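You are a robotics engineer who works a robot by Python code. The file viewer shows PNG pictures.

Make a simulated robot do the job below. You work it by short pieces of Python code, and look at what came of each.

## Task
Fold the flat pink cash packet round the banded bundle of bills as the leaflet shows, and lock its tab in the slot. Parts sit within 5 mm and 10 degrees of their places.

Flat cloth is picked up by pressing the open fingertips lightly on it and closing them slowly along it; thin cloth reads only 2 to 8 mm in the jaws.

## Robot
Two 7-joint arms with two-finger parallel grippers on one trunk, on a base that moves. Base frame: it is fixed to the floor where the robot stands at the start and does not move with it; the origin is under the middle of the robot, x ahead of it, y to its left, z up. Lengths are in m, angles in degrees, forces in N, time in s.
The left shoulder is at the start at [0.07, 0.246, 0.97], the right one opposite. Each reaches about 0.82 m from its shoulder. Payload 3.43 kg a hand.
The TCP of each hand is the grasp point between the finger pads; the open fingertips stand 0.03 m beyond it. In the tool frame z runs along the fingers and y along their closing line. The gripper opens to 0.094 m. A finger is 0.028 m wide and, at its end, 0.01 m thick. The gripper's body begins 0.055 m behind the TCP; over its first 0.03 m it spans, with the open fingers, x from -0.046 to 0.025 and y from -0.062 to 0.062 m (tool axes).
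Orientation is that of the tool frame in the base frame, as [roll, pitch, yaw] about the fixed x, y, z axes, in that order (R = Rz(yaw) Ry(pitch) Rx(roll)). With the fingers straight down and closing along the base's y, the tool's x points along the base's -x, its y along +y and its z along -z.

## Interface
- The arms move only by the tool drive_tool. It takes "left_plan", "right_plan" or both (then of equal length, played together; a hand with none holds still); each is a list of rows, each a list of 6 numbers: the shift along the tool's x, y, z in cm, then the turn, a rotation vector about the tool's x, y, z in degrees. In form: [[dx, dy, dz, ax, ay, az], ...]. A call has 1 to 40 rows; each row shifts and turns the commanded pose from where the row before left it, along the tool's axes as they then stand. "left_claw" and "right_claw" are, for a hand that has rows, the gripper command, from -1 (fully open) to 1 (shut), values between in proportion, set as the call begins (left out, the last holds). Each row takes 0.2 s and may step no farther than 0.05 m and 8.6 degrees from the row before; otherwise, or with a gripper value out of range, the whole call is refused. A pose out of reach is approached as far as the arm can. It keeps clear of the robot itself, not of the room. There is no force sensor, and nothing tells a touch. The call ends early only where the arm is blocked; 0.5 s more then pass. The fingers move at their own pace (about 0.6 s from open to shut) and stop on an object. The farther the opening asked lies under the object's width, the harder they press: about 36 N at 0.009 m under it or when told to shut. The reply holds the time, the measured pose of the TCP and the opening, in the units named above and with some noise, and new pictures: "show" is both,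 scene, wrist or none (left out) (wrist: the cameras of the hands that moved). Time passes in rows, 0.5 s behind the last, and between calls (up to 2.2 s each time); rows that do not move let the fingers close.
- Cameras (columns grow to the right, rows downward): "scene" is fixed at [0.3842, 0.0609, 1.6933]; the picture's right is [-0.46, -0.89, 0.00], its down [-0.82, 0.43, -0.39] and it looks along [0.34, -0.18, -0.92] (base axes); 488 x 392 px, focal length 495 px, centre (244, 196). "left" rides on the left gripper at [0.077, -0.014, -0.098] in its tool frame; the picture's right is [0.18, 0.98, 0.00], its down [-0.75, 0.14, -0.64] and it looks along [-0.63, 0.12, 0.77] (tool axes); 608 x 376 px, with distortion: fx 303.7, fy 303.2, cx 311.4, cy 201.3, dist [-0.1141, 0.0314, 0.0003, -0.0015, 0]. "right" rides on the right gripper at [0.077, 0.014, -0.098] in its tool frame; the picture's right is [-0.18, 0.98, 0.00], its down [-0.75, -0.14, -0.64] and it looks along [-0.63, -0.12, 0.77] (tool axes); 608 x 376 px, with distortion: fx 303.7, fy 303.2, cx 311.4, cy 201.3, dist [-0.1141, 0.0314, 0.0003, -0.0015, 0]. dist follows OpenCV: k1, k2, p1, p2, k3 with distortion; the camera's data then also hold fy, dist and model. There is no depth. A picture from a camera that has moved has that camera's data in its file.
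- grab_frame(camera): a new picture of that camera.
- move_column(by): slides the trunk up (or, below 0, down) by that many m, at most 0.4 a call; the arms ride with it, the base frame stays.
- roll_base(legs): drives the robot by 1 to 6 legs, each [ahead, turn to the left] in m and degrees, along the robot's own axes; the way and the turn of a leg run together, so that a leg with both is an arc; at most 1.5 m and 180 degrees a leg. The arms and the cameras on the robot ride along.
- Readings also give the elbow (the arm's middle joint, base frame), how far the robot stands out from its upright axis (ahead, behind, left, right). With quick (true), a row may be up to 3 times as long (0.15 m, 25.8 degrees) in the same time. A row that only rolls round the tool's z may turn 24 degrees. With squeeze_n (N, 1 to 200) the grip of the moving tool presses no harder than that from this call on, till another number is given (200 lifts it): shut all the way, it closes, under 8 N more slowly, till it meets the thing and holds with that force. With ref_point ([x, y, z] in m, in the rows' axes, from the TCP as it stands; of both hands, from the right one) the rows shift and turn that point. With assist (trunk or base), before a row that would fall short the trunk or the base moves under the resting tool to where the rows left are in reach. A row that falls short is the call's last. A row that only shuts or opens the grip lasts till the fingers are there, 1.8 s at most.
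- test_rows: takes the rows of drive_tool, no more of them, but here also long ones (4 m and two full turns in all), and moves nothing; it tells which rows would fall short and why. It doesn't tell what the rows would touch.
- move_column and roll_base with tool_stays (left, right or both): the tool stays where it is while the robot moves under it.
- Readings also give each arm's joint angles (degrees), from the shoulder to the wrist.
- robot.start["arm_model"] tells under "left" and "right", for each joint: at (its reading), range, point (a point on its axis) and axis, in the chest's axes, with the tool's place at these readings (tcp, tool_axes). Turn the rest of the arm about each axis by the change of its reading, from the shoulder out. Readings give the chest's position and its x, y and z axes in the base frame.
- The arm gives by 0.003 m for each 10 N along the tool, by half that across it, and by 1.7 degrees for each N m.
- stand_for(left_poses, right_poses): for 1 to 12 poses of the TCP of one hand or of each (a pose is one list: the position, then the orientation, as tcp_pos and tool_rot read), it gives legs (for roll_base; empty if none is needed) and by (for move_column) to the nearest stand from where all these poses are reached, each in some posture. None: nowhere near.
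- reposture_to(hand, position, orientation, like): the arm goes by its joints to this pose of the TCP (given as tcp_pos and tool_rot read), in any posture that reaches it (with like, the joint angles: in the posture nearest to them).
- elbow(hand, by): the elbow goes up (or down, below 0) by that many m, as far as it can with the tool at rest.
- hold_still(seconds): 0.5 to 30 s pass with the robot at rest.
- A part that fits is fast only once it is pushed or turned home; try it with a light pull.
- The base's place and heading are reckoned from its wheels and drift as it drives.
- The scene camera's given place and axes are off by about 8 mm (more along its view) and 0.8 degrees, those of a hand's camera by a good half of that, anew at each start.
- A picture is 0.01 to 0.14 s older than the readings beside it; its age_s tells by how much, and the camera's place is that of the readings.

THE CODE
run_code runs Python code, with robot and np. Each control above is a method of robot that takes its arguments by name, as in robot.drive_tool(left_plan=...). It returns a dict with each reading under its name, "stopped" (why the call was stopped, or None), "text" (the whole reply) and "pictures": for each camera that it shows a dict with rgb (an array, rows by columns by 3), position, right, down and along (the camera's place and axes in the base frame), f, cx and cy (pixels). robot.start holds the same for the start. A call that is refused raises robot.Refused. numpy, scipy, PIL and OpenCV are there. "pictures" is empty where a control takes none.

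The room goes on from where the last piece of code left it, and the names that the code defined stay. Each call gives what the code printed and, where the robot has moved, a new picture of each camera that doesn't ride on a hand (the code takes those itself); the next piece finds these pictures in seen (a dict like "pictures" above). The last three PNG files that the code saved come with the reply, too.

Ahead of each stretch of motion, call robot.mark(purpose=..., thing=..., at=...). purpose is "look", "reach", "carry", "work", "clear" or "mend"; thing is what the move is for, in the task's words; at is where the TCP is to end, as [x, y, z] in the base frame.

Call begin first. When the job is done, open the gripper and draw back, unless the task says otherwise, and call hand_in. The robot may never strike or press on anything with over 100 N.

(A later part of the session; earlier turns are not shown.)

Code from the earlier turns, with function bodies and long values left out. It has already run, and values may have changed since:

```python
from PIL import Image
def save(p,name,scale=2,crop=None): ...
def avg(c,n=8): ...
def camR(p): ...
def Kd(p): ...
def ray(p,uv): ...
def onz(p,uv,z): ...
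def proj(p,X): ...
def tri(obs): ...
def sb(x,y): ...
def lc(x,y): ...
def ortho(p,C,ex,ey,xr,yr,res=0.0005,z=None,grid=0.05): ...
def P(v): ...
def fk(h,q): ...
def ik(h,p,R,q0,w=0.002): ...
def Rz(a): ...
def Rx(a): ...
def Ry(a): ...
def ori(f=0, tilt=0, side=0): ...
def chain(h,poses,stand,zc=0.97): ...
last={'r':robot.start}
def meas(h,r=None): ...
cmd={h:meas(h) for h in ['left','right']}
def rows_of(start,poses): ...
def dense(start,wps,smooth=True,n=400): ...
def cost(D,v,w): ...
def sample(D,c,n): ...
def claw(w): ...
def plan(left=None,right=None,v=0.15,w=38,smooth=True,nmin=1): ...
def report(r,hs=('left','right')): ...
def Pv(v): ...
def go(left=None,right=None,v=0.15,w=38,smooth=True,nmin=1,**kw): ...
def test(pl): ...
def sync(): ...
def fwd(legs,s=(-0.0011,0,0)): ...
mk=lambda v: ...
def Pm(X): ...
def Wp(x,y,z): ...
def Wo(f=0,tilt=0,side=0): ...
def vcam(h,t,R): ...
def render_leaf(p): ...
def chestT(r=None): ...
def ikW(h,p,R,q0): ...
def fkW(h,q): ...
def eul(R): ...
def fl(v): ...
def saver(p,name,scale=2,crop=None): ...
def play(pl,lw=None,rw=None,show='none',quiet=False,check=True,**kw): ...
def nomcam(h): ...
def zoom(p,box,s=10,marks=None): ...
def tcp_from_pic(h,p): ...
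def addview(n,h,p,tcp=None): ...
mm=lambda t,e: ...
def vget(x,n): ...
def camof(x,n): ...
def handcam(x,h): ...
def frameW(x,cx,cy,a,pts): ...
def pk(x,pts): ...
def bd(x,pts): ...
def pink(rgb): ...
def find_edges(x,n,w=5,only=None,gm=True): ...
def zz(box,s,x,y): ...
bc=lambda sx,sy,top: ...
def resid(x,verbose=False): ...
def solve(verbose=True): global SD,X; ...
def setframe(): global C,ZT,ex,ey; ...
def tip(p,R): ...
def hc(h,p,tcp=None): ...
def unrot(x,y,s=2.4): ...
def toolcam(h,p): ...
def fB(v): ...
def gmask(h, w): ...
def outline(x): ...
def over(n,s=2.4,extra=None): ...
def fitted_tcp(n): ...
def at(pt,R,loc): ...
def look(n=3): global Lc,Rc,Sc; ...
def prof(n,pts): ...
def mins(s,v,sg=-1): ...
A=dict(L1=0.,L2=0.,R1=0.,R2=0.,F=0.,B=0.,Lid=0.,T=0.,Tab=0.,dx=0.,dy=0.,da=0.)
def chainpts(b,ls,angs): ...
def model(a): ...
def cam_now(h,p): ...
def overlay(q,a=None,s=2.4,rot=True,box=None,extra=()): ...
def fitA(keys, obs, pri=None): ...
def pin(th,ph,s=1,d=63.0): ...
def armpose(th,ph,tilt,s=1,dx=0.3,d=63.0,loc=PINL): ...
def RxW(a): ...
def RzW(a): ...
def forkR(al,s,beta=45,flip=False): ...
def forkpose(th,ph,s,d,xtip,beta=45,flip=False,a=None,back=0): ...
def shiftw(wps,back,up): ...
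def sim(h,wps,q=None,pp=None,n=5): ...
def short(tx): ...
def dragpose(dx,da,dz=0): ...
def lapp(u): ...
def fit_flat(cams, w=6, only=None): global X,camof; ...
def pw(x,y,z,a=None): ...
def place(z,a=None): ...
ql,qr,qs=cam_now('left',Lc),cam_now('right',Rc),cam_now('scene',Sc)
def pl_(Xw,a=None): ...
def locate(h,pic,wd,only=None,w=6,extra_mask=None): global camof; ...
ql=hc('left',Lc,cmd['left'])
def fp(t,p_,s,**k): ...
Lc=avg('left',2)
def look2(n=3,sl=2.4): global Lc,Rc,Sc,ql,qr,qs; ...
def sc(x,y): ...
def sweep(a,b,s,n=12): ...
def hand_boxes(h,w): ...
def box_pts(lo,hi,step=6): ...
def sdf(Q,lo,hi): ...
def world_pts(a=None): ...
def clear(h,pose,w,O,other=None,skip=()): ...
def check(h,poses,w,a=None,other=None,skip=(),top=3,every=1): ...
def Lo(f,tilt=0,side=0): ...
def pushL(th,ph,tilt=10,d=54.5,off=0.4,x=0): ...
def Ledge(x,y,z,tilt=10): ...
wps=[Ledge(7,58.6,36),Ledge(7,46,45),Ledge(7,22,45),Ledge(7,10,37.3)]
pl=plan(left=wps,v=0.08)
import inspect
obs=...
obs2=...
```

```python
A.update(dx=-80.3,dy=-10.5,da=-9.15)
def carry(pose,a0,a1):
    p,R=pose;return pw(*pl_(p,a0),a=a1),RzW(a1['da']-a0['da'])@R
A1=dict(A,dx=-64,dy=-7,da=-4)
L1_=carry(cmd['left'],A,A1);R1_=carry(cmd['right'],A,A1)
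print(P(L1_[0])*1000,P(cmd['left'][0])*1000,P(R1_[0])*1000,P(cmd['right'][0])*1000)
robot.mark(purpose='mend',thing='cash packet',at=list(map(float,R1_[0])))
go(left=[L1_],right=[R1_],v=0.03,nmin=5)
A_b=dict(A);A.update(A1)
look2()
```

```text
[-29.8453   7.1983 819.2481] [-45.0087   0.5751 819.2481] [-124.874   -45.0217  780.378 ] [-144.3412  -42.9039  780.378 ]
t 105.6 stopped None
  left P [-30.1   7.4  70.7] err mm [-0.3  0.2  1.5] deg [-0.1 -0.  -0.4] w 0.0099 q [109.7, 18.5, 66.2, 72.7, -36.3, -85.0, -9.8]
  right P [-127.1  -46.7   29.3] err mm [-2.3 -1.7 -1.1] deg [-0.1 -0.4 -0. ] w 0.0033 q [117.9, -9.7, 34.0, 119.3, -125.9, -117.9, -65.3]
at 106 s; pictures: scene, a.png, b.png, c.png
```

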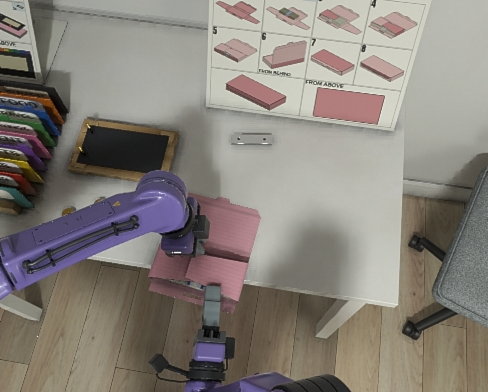

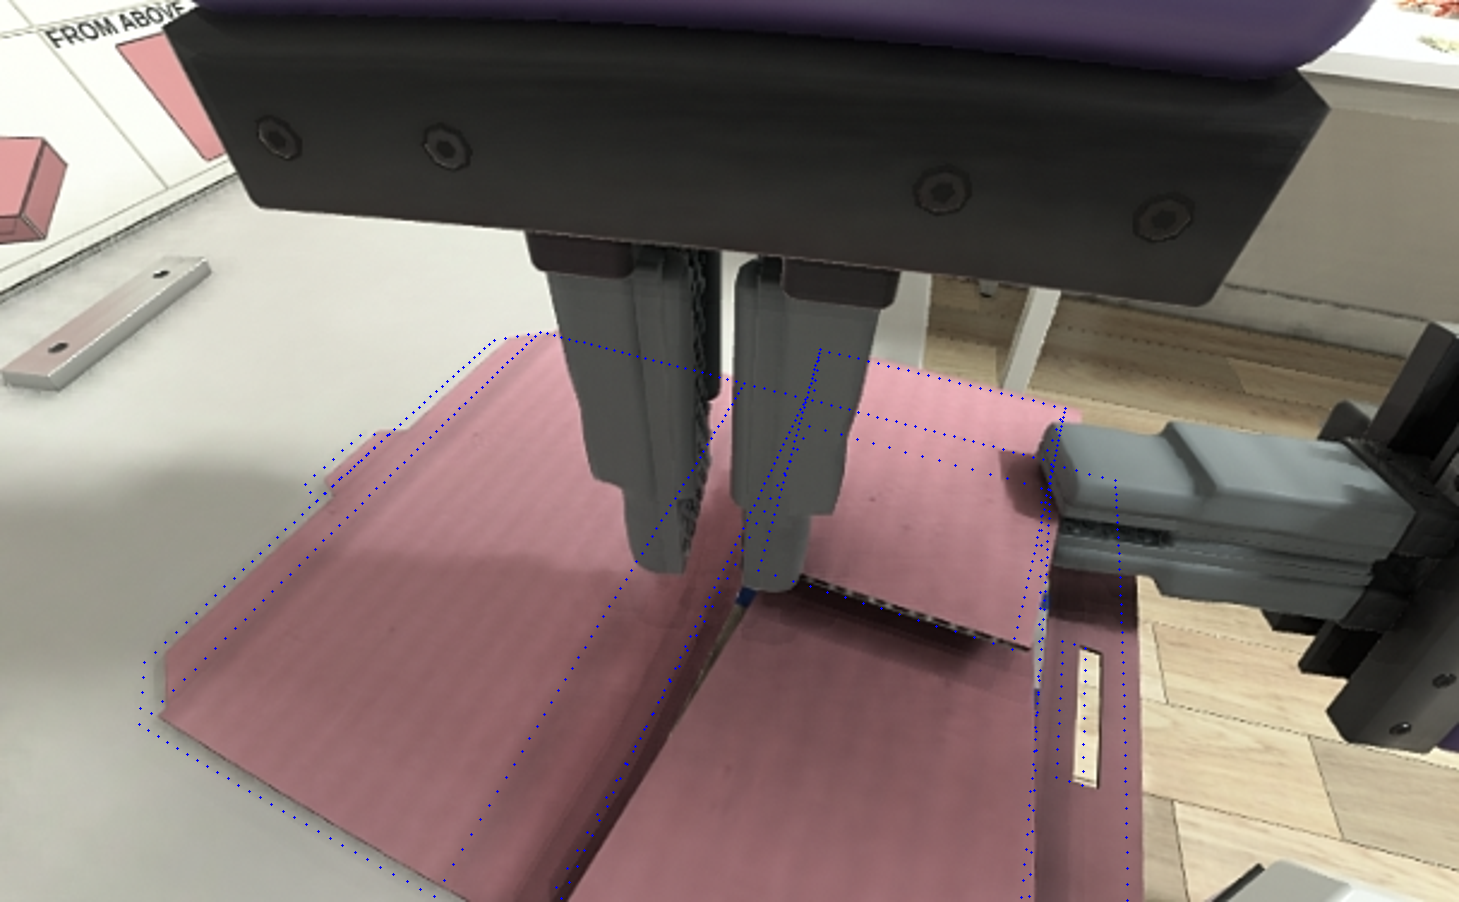

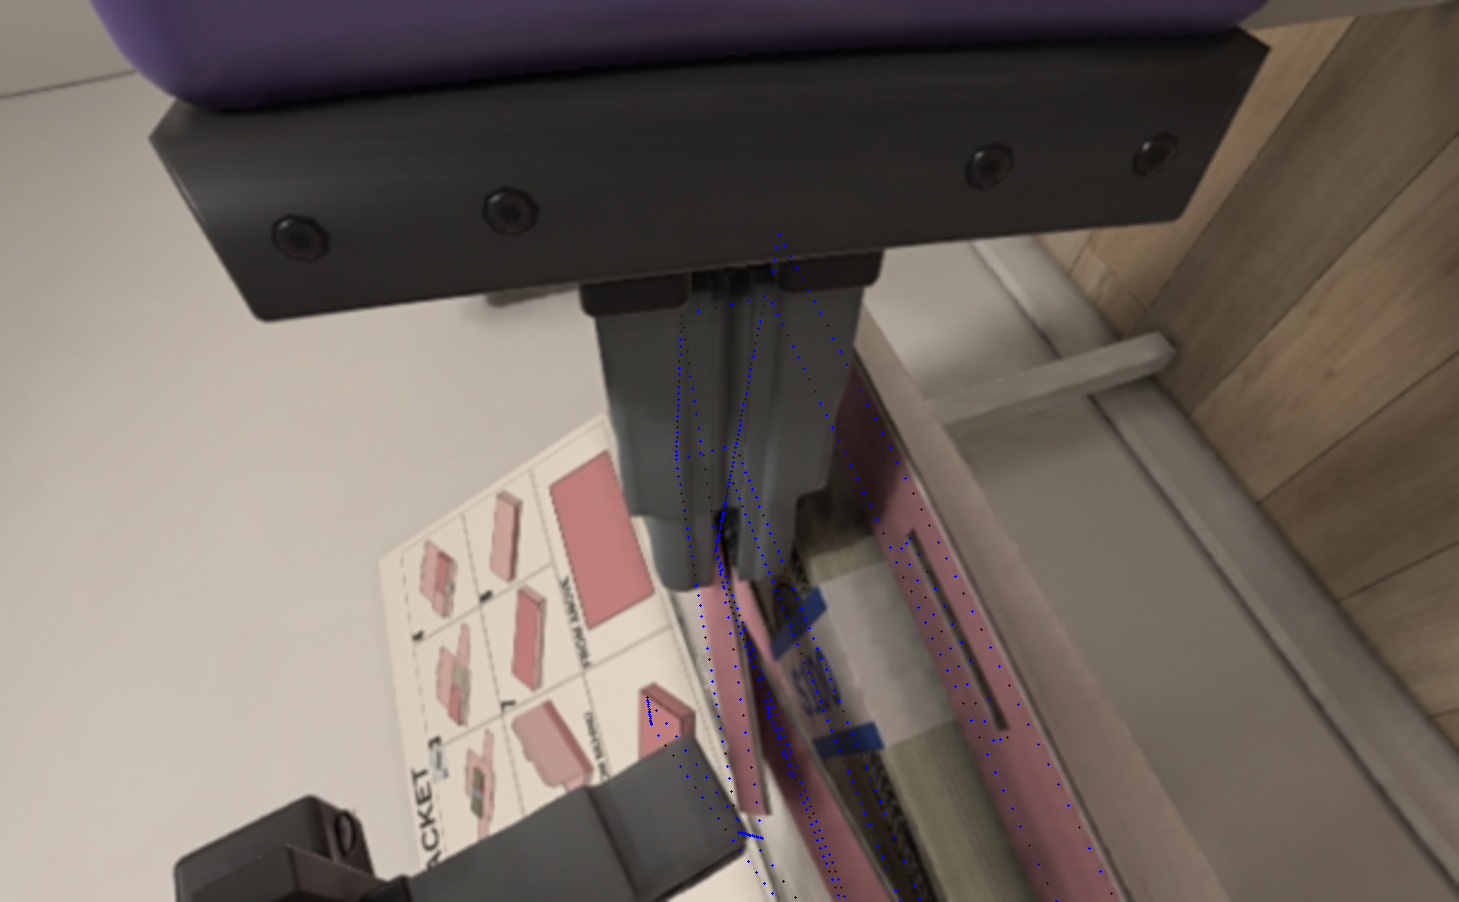

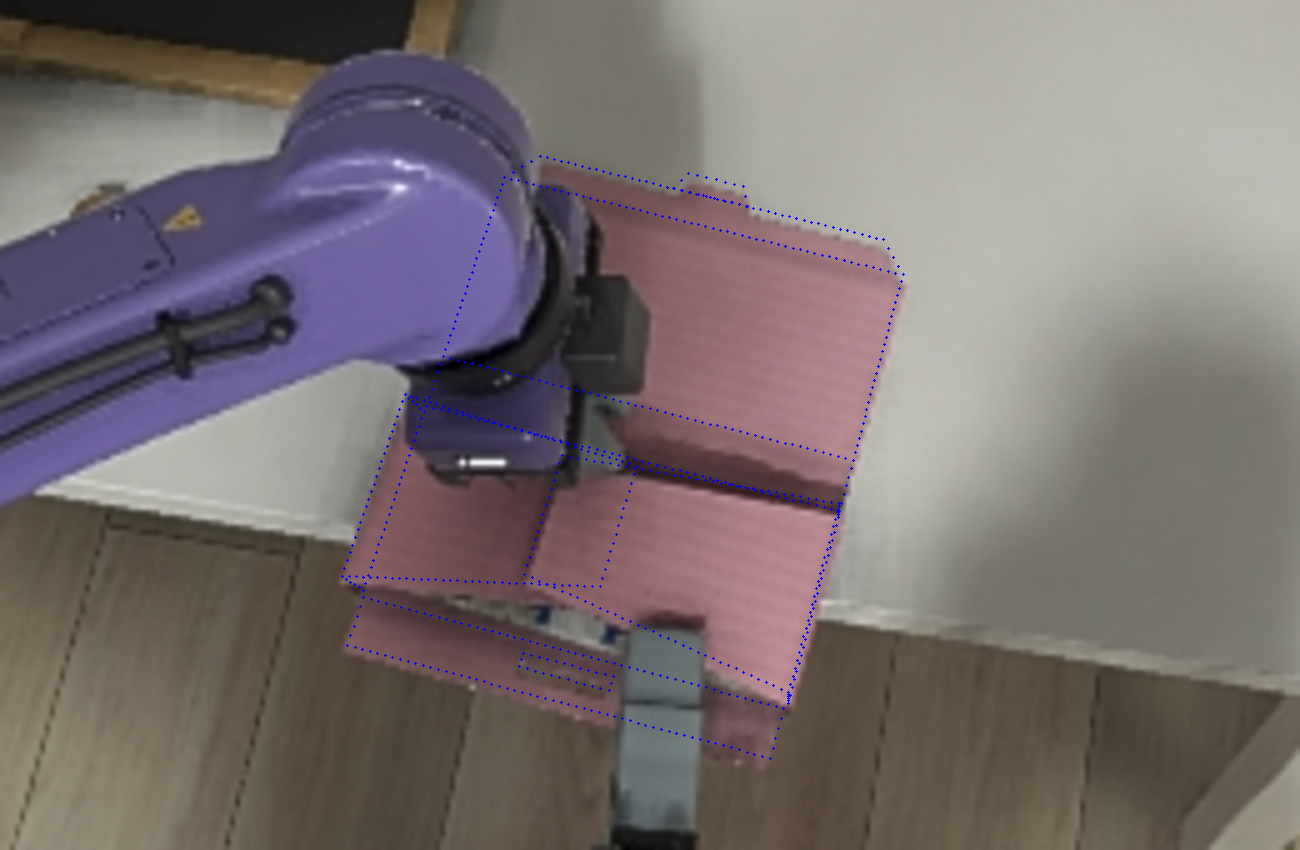

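```python
v=fit_flat([('scene',qs,0)],only=[0,6,7,8,9,10,11,12,13,14,15,20,21])
A.update(dx=float(v[0]),dy=float(v[1])-0.5,da=float(v[2]))
A2=dict(A,dx=-50.5,dy=-2,da=1.8)
Am=dict(A,dx=(A['dx']*2+A2['dx'])/3,dy=(A['dy']*2+A2['dy'])/3,da=(A['da']*2+A2['da'])/3)
rr=[carry(cmd['right'],A,Am),carry(cmd['right'],A,A2)]
p,R=carry(cmd['left'],A,Am);l1=(p+[0,0,0.007],R)
Ak=dict(A);A.update(A2);l2=Ledge(6,6,43);A.update(Ak)
print(pl_(l1[0],Am),pl_(l2[0],A2))
robot.mark(purpose='mend',thing='cash packet',at=list(map(float,rr[-1][0])))
go(left=[l1,l2],right=rr,v=0.035,nmin=6)
A.update(A2)
look2()
print(fit_flat([('scene',qs,0)],only=[0,6,7,8,9,10,11,12,13,14,15,20,21]))
```

```text
[('scene', 85)] [-66.88  -6.96  -4.62] med 0.09
[35.7291 17.5976 76.2753] [ 6.     -2.5779 74.9753]
t 107.3 stopped None
  left P [-43.6  -5.1  76.5] err mm [ 0.8 -0.7  1.6] deg [ 0.2 -0.1 -0.2] w 0.0095 q [110.6, 18.0, 66.7, 74.9, -35.7, -85.6, -12.4]
  right P [-105.4  -46.8   30.5] err mm [-1.4 -1.   0.1] deg [-0.  -0.3 -0.2] w 0.0036 q [120.9, -11.0, 28.9, 117.9, -136.9, -108.1, -65.2]
[('scene', 76)] [-53.12  -2.49   1.74] med 0.06
[-53.1155  -2.4943   1.7432]
at 107 s; pictures: scene, a.png, b.png, c.png
```

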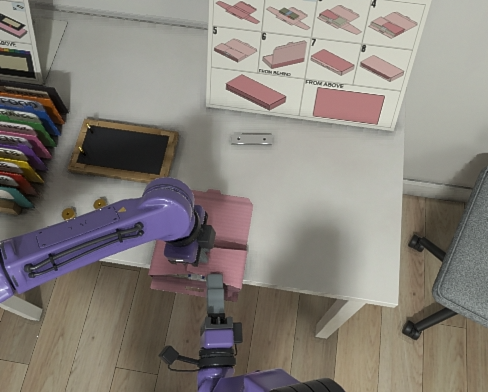

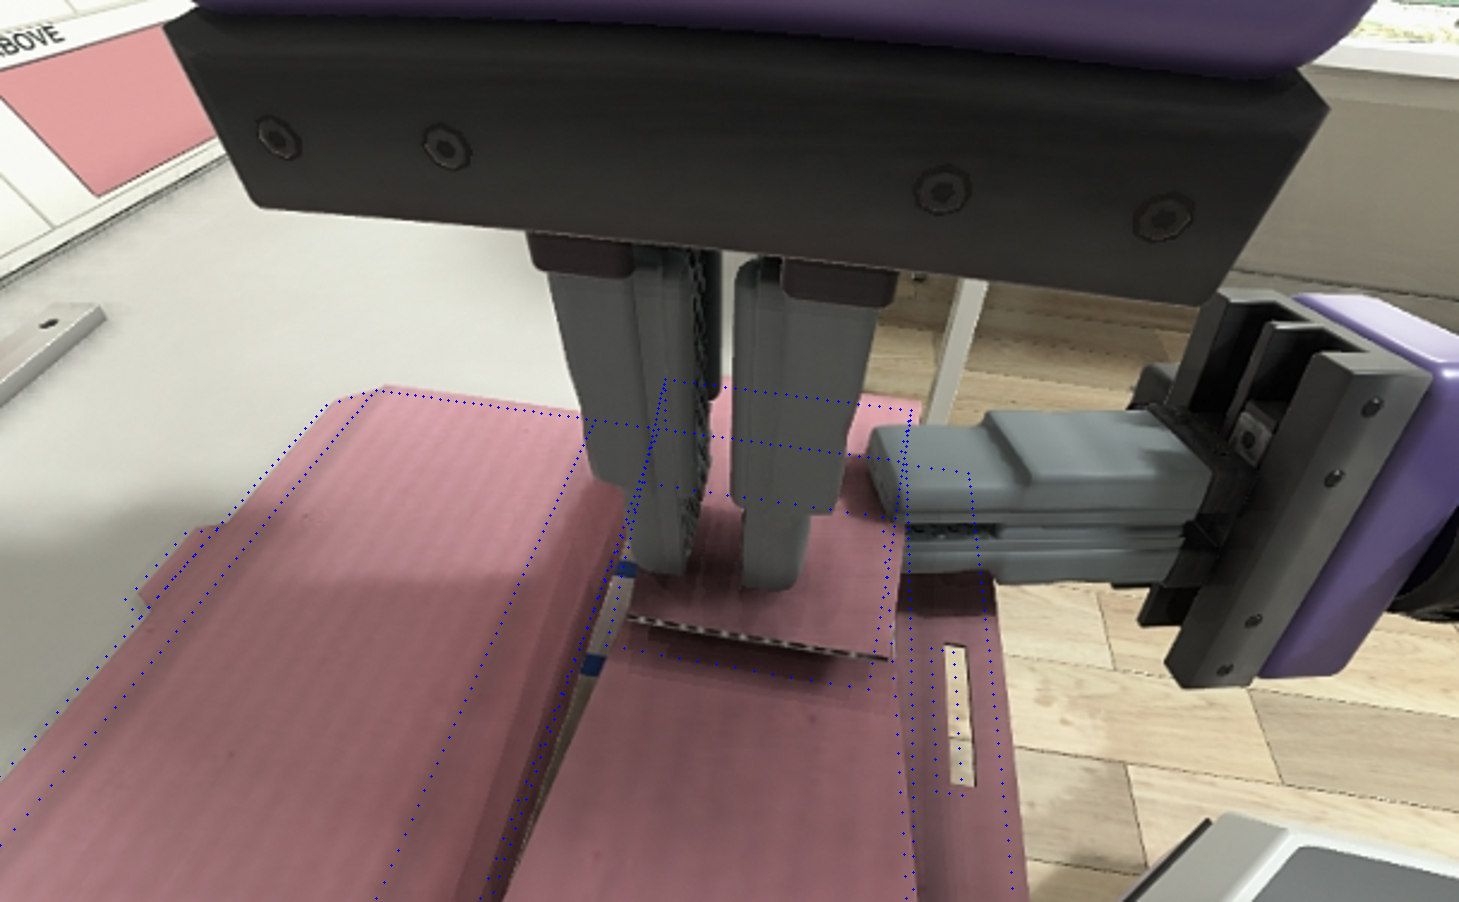

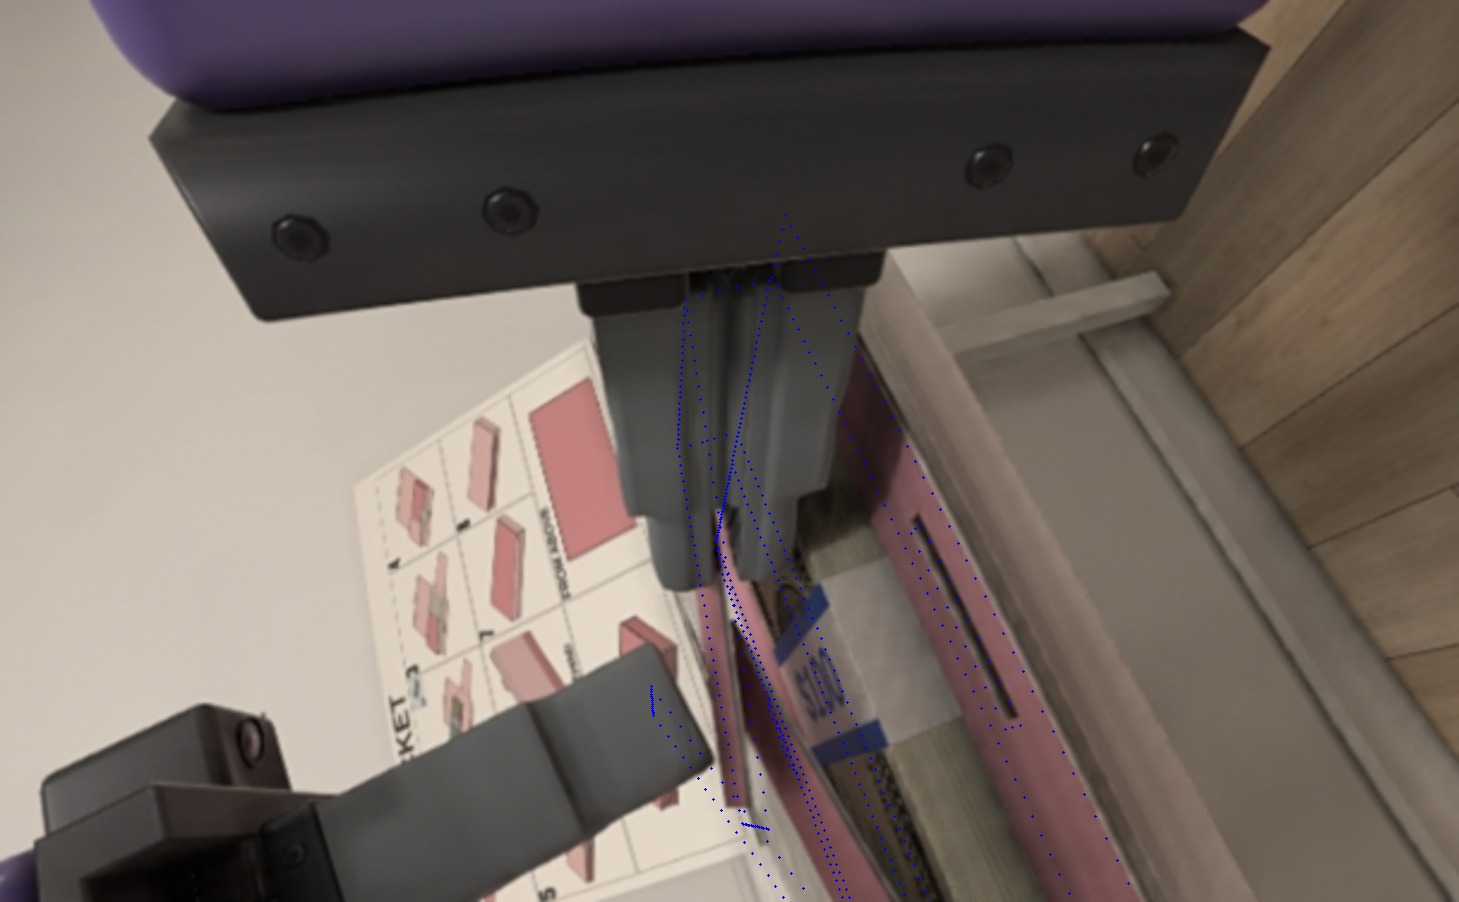

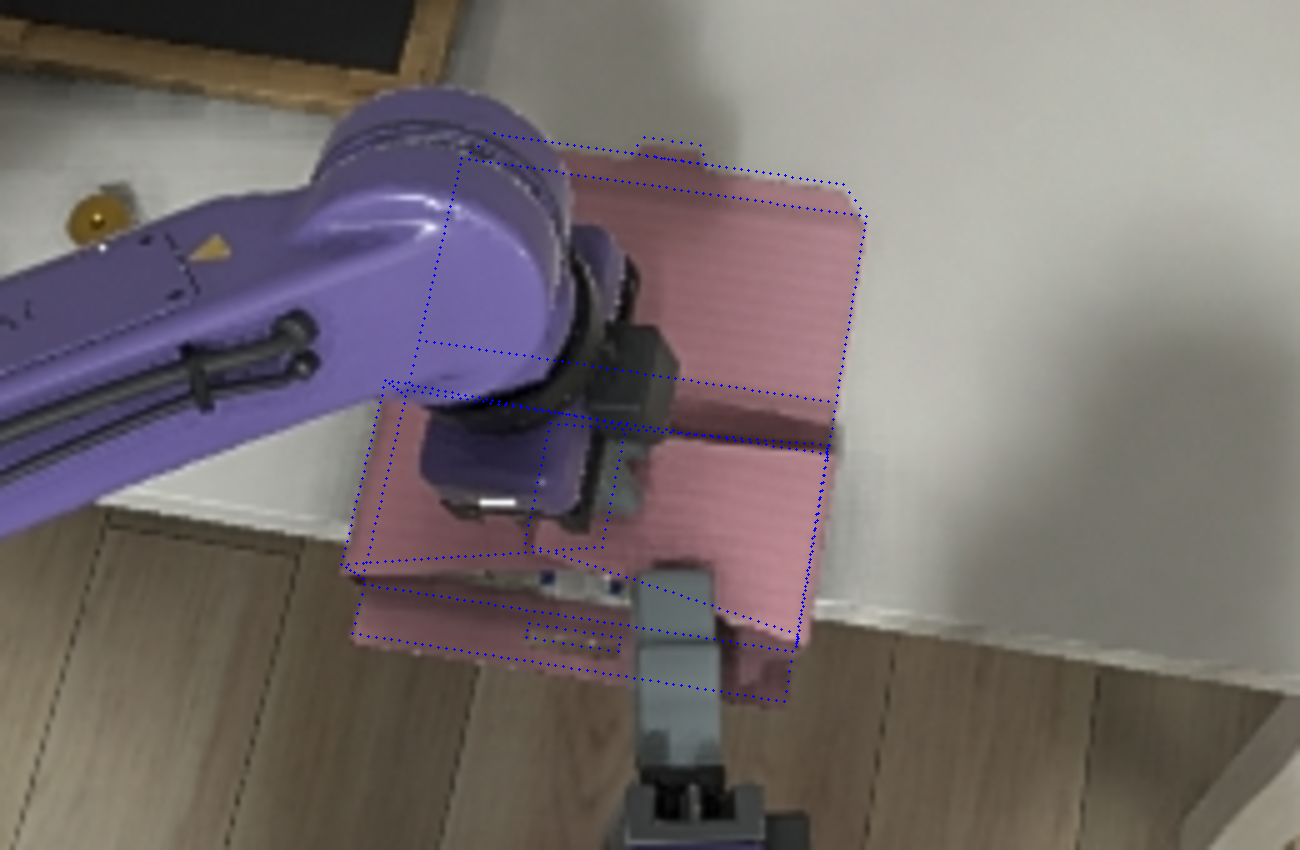

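```python
A.update(dx=-53.1,dy=-2.7,da=1.74)
obs2=[(ql,'R2f',unrot(887,658)),(ql,'R2b',unrot(628,619)),(ql,'R1f',unrot(921,401)),(qs,'R1f',sc(812,645)),(qs,'R1b',sc(839,450)),(qs,'L1f',sc(342,573)),(qr,'R2f',unrot(747,806)),(qr,'R2b',unrot(733,620))]
fitA(['R1','R2','L1'],obs2[:6])
M=model(A)
for n in ['R2f','R2b','R1f','L2f','L2b']: print(n,pl_(M[n]).round(1),(np.array([608,376])-.5-proj(qr,M[n])[0])*2.4)
im=Image.fromarray(np.clip(Rc['rgb'],0,255).astype(np.uint8)).rotate(180).crop((230,190,480,376)).resize((1250,930),Image.BICUBIC);im.save('a.png')
im=Image.fromarray(np.clip(Lc['rgb'],0,255).astype(np.uint8)).rotate(180).crop((200,140,450,376)).resize((1000,944),Image.BICUBIC);im.save('b.png')
```

```text
{'R1': (75.1, 2.4), 'R2': (93.4, 2.8), 'L1': (74.2, 6.6)} [ 0.6 -0.6 -0.3  0.7  0.6 -1.  -0.3 -0.2  0.4  0.9  0.  -0.3]
R2f [-23.7  14.3  41.5] [751.5669 799.5087]
R2b [23.7 14.3 41.5] [728.9377 801.5025]
R1f [-37.6 -90.7  20.1] [681.1445 273.0657]
L2f [-23.7 -11.5  51.1] [654.6684 676.9618]
L2b [ 23.7 -11.5  51.1] [656.1737 708.3265]
at 107 s; pictures: a.png, b.png
```

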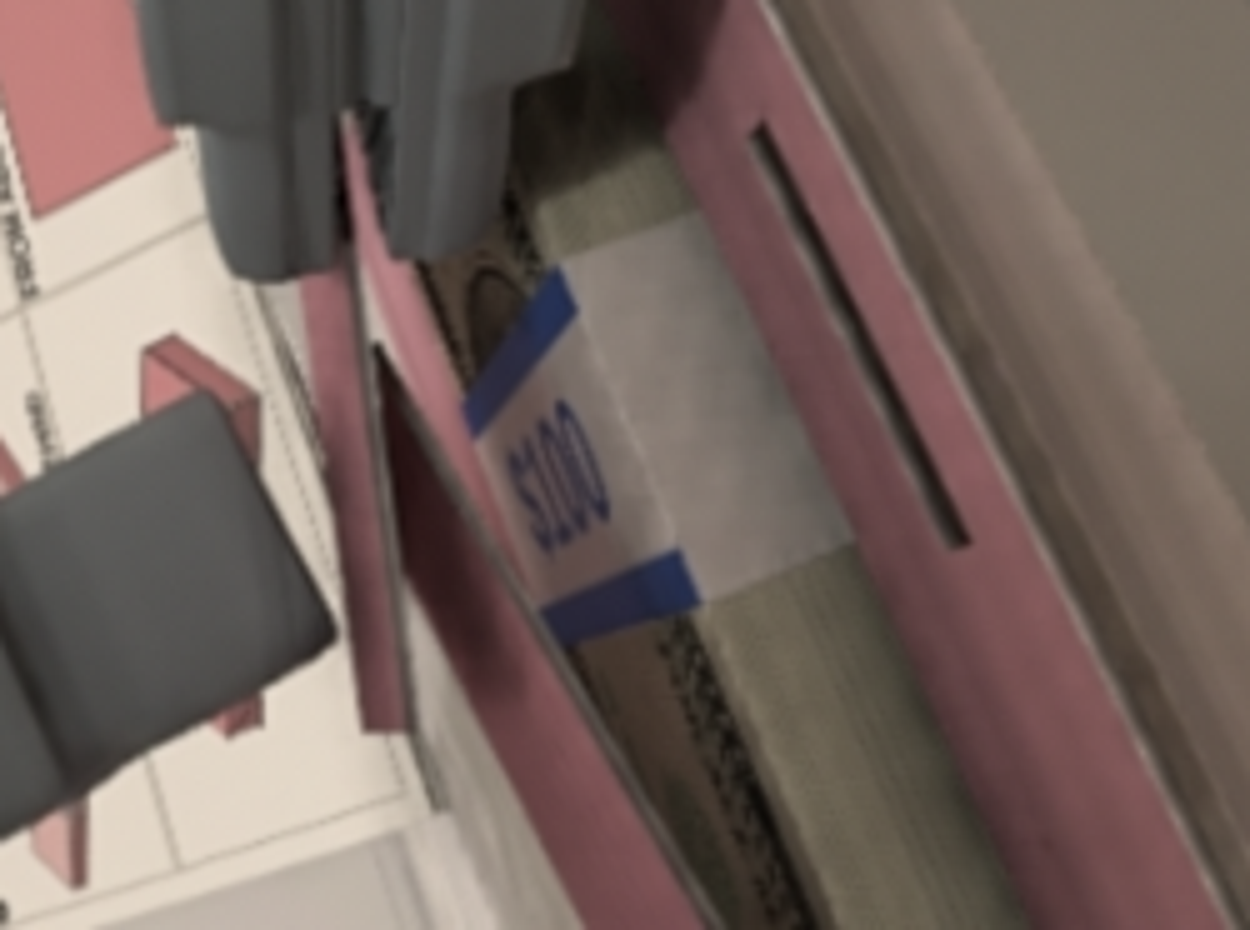

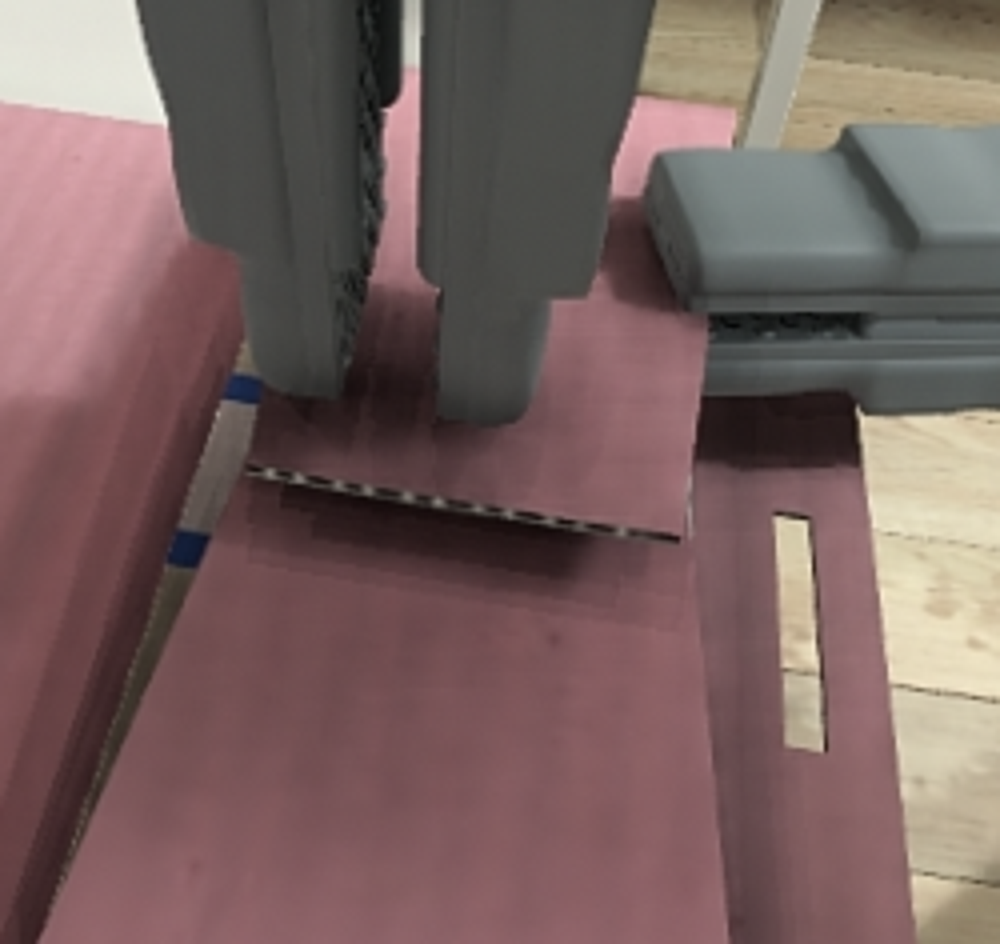

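```python
A.update(L1=76,L2=92)
p,R=cmd['right']
l=Ledge(7,6,39.6)
robot.mark(purpose='mend',thing='right flap',at=list(map(float,l[0])))
go(left=[l],right=[(p+[0,0,0.0015],R)],nmin=2,quiet=True)
r1=(p+[0,0,0.0033],R);r2=(p+[0,0,0.0033]-R[:,2]*0.016,R)
robot.mark(purpose='clear',thing='right flap',at=list(map(float,r2[0])))
pl={'right':[r1,r1]+[(r1[0]+(r2[0]-r1[0])*t,R) for t in (0.2,0.6,1)]}
play(pl,rw=0.009)
look2()
print(fit_flat([('scene',qs,0)],only=[0,6,7,8,9,10,11,12,13,14,15,20,21]))
```

```text
t 109.6 stopped None
  right P [-120.3  -50.7   32.8] err mm [-0.8 -1.  -0.9] deg [-0.1 -0.4  0.4] w 0.0095 q [121.2, -9.6, 29.6, 121.2, -136.3, -111.3, -64.4]
[('scene', 88)] [-54.52  -2.76   1.14] med 0.08
[-54.5243  -2.7585   1.1417]
at 110 s; pictures: scene, a.png, b.png, c.png
```

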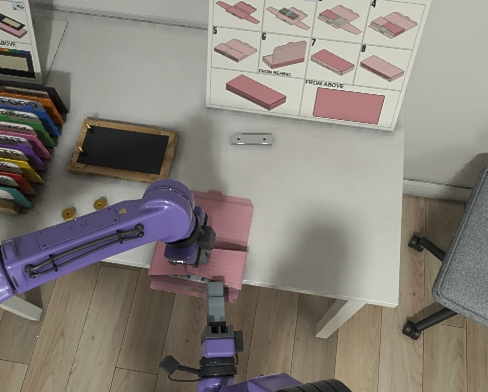

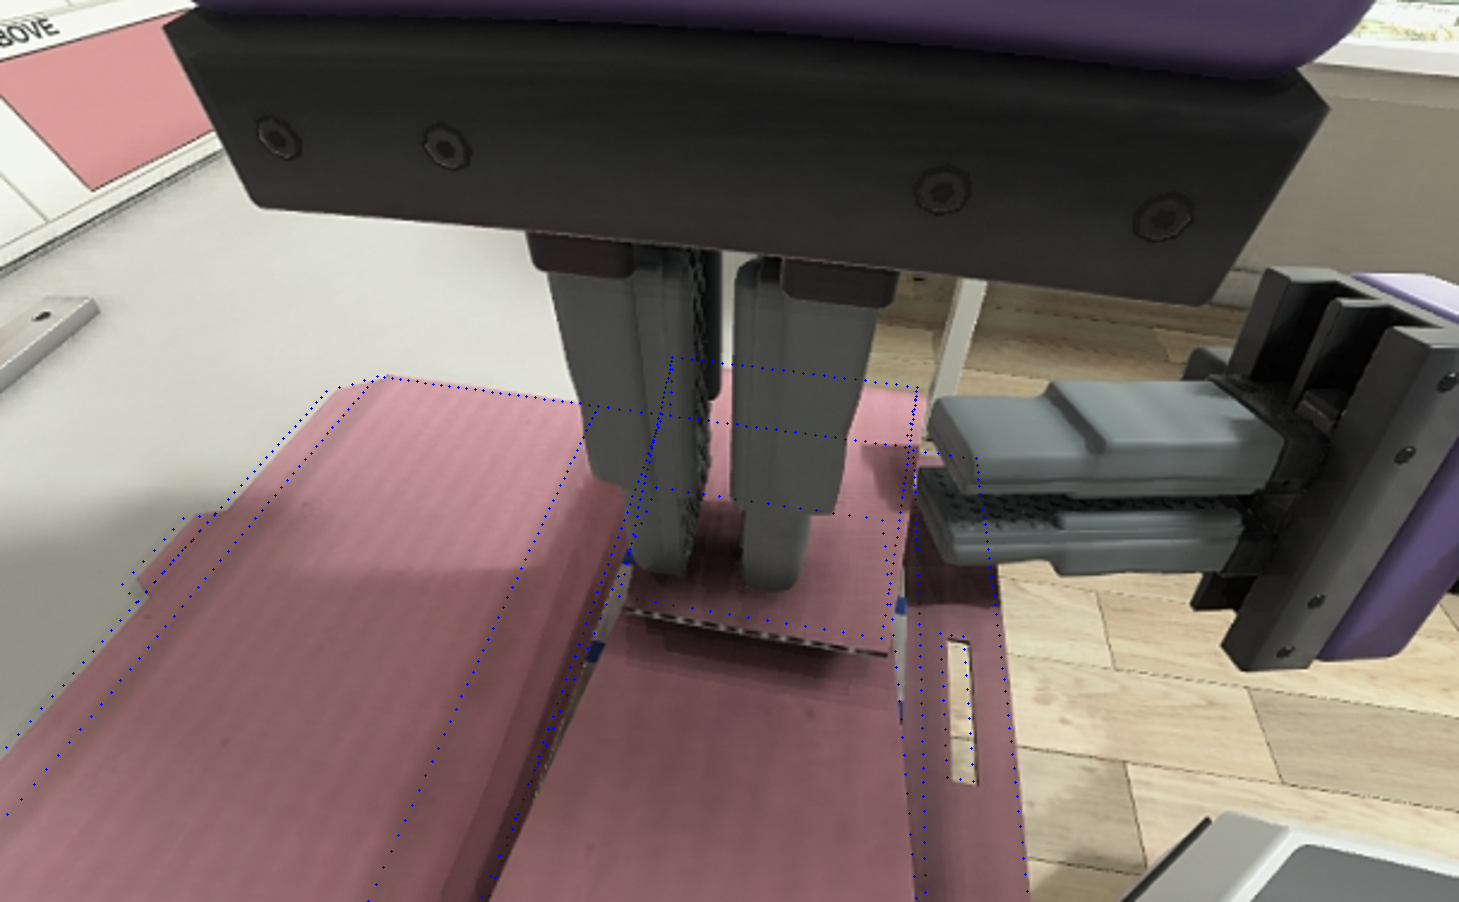

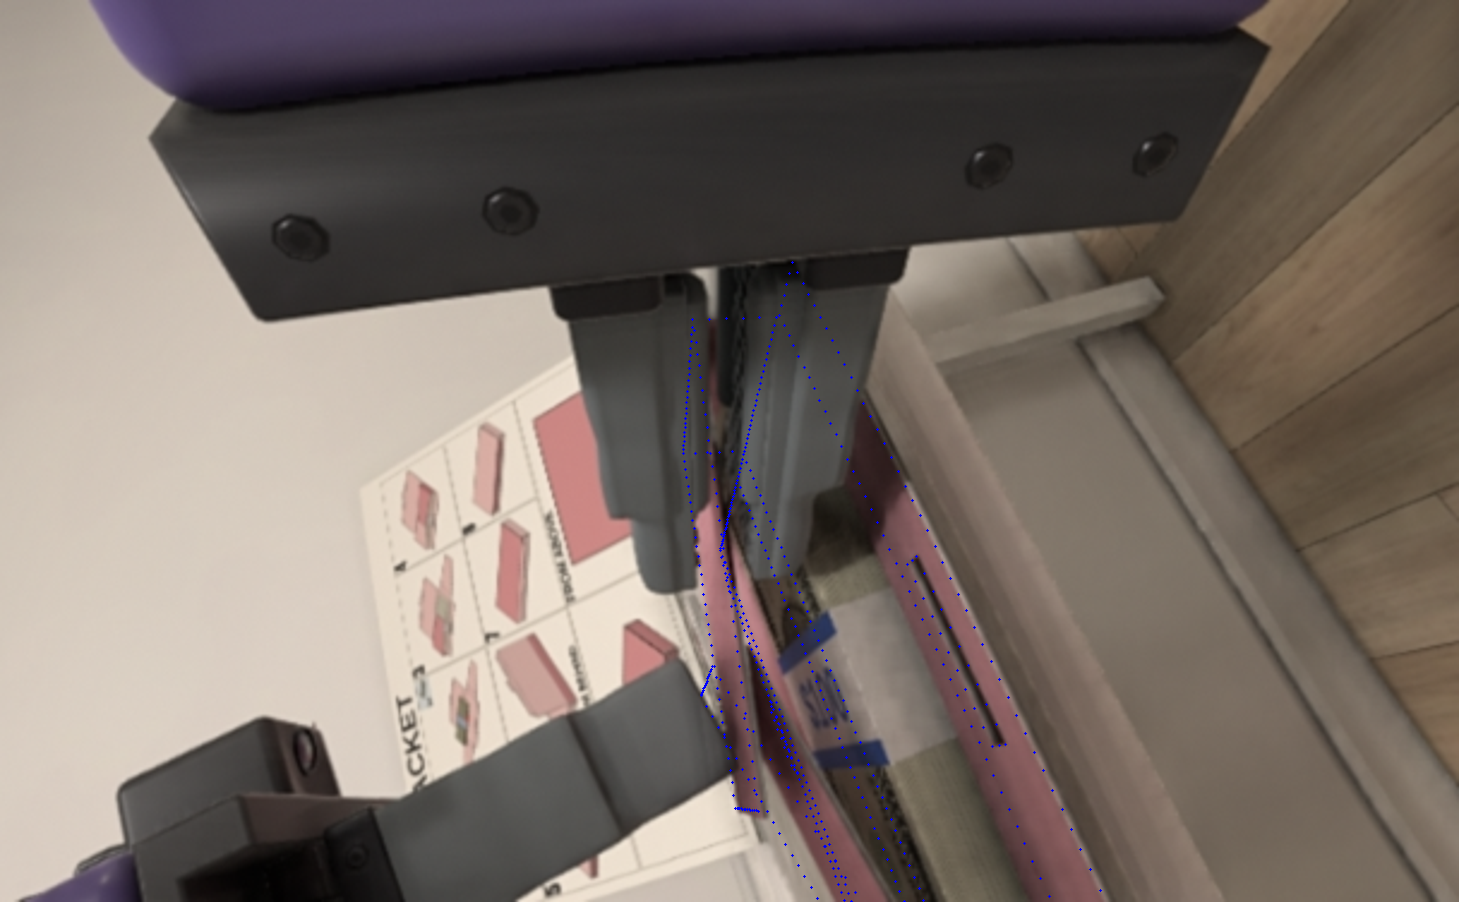

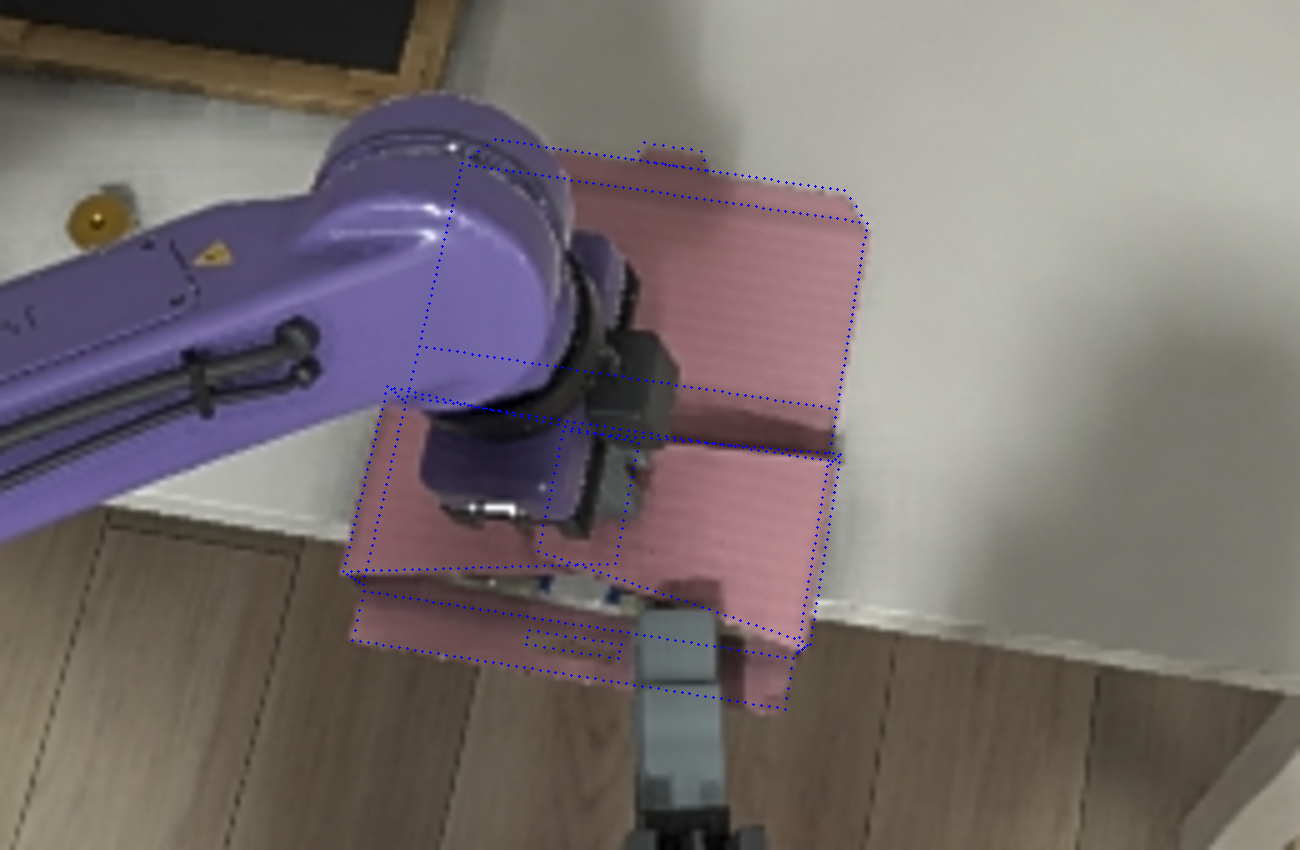

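```python
A.update(dx=-54.4,dy=-2.8,da=1.2)
def bsegs(bx=0,by=0,ba=0):
    c=[(-33,-78),(-33,78),(33,78),(33,-78)];S=[]
    f=lambda x,y,z: pw(*(Rz(ba)@np.array([x,y,z])+[bx,by,0]))
    for i in range(4):
        for z in (0.8,14.8): S.append((f(*c[i],z),f(*c[(i+1)%4],z)))
    return S
Rc=avg('right',6);qr=cam_now('right',Rc);Lc=avg('left',6);ql=cam_now('left',Lc)
Image.fromarray(overlay(qr,s=6,box=(130,0,340,200),extra=bsegs())).save('a.png')
Image.fromarray(overlay(ql,s=6,box=(170,0,400,200),extra=bsegs())).save('b.png')
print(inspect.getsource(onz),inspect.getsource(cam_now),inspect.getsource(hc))
```

```text
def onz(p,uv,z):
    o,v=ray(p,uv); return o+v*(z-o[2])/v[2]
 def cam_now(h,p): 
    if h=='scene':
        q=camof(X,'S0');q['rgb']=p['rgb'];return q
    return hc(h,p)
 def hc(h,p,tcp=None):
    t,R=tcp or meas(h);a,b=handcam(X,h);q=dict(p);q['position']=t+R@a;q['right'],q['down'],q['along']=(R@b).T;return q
at 110 s; pictures: a.png, b.png
```

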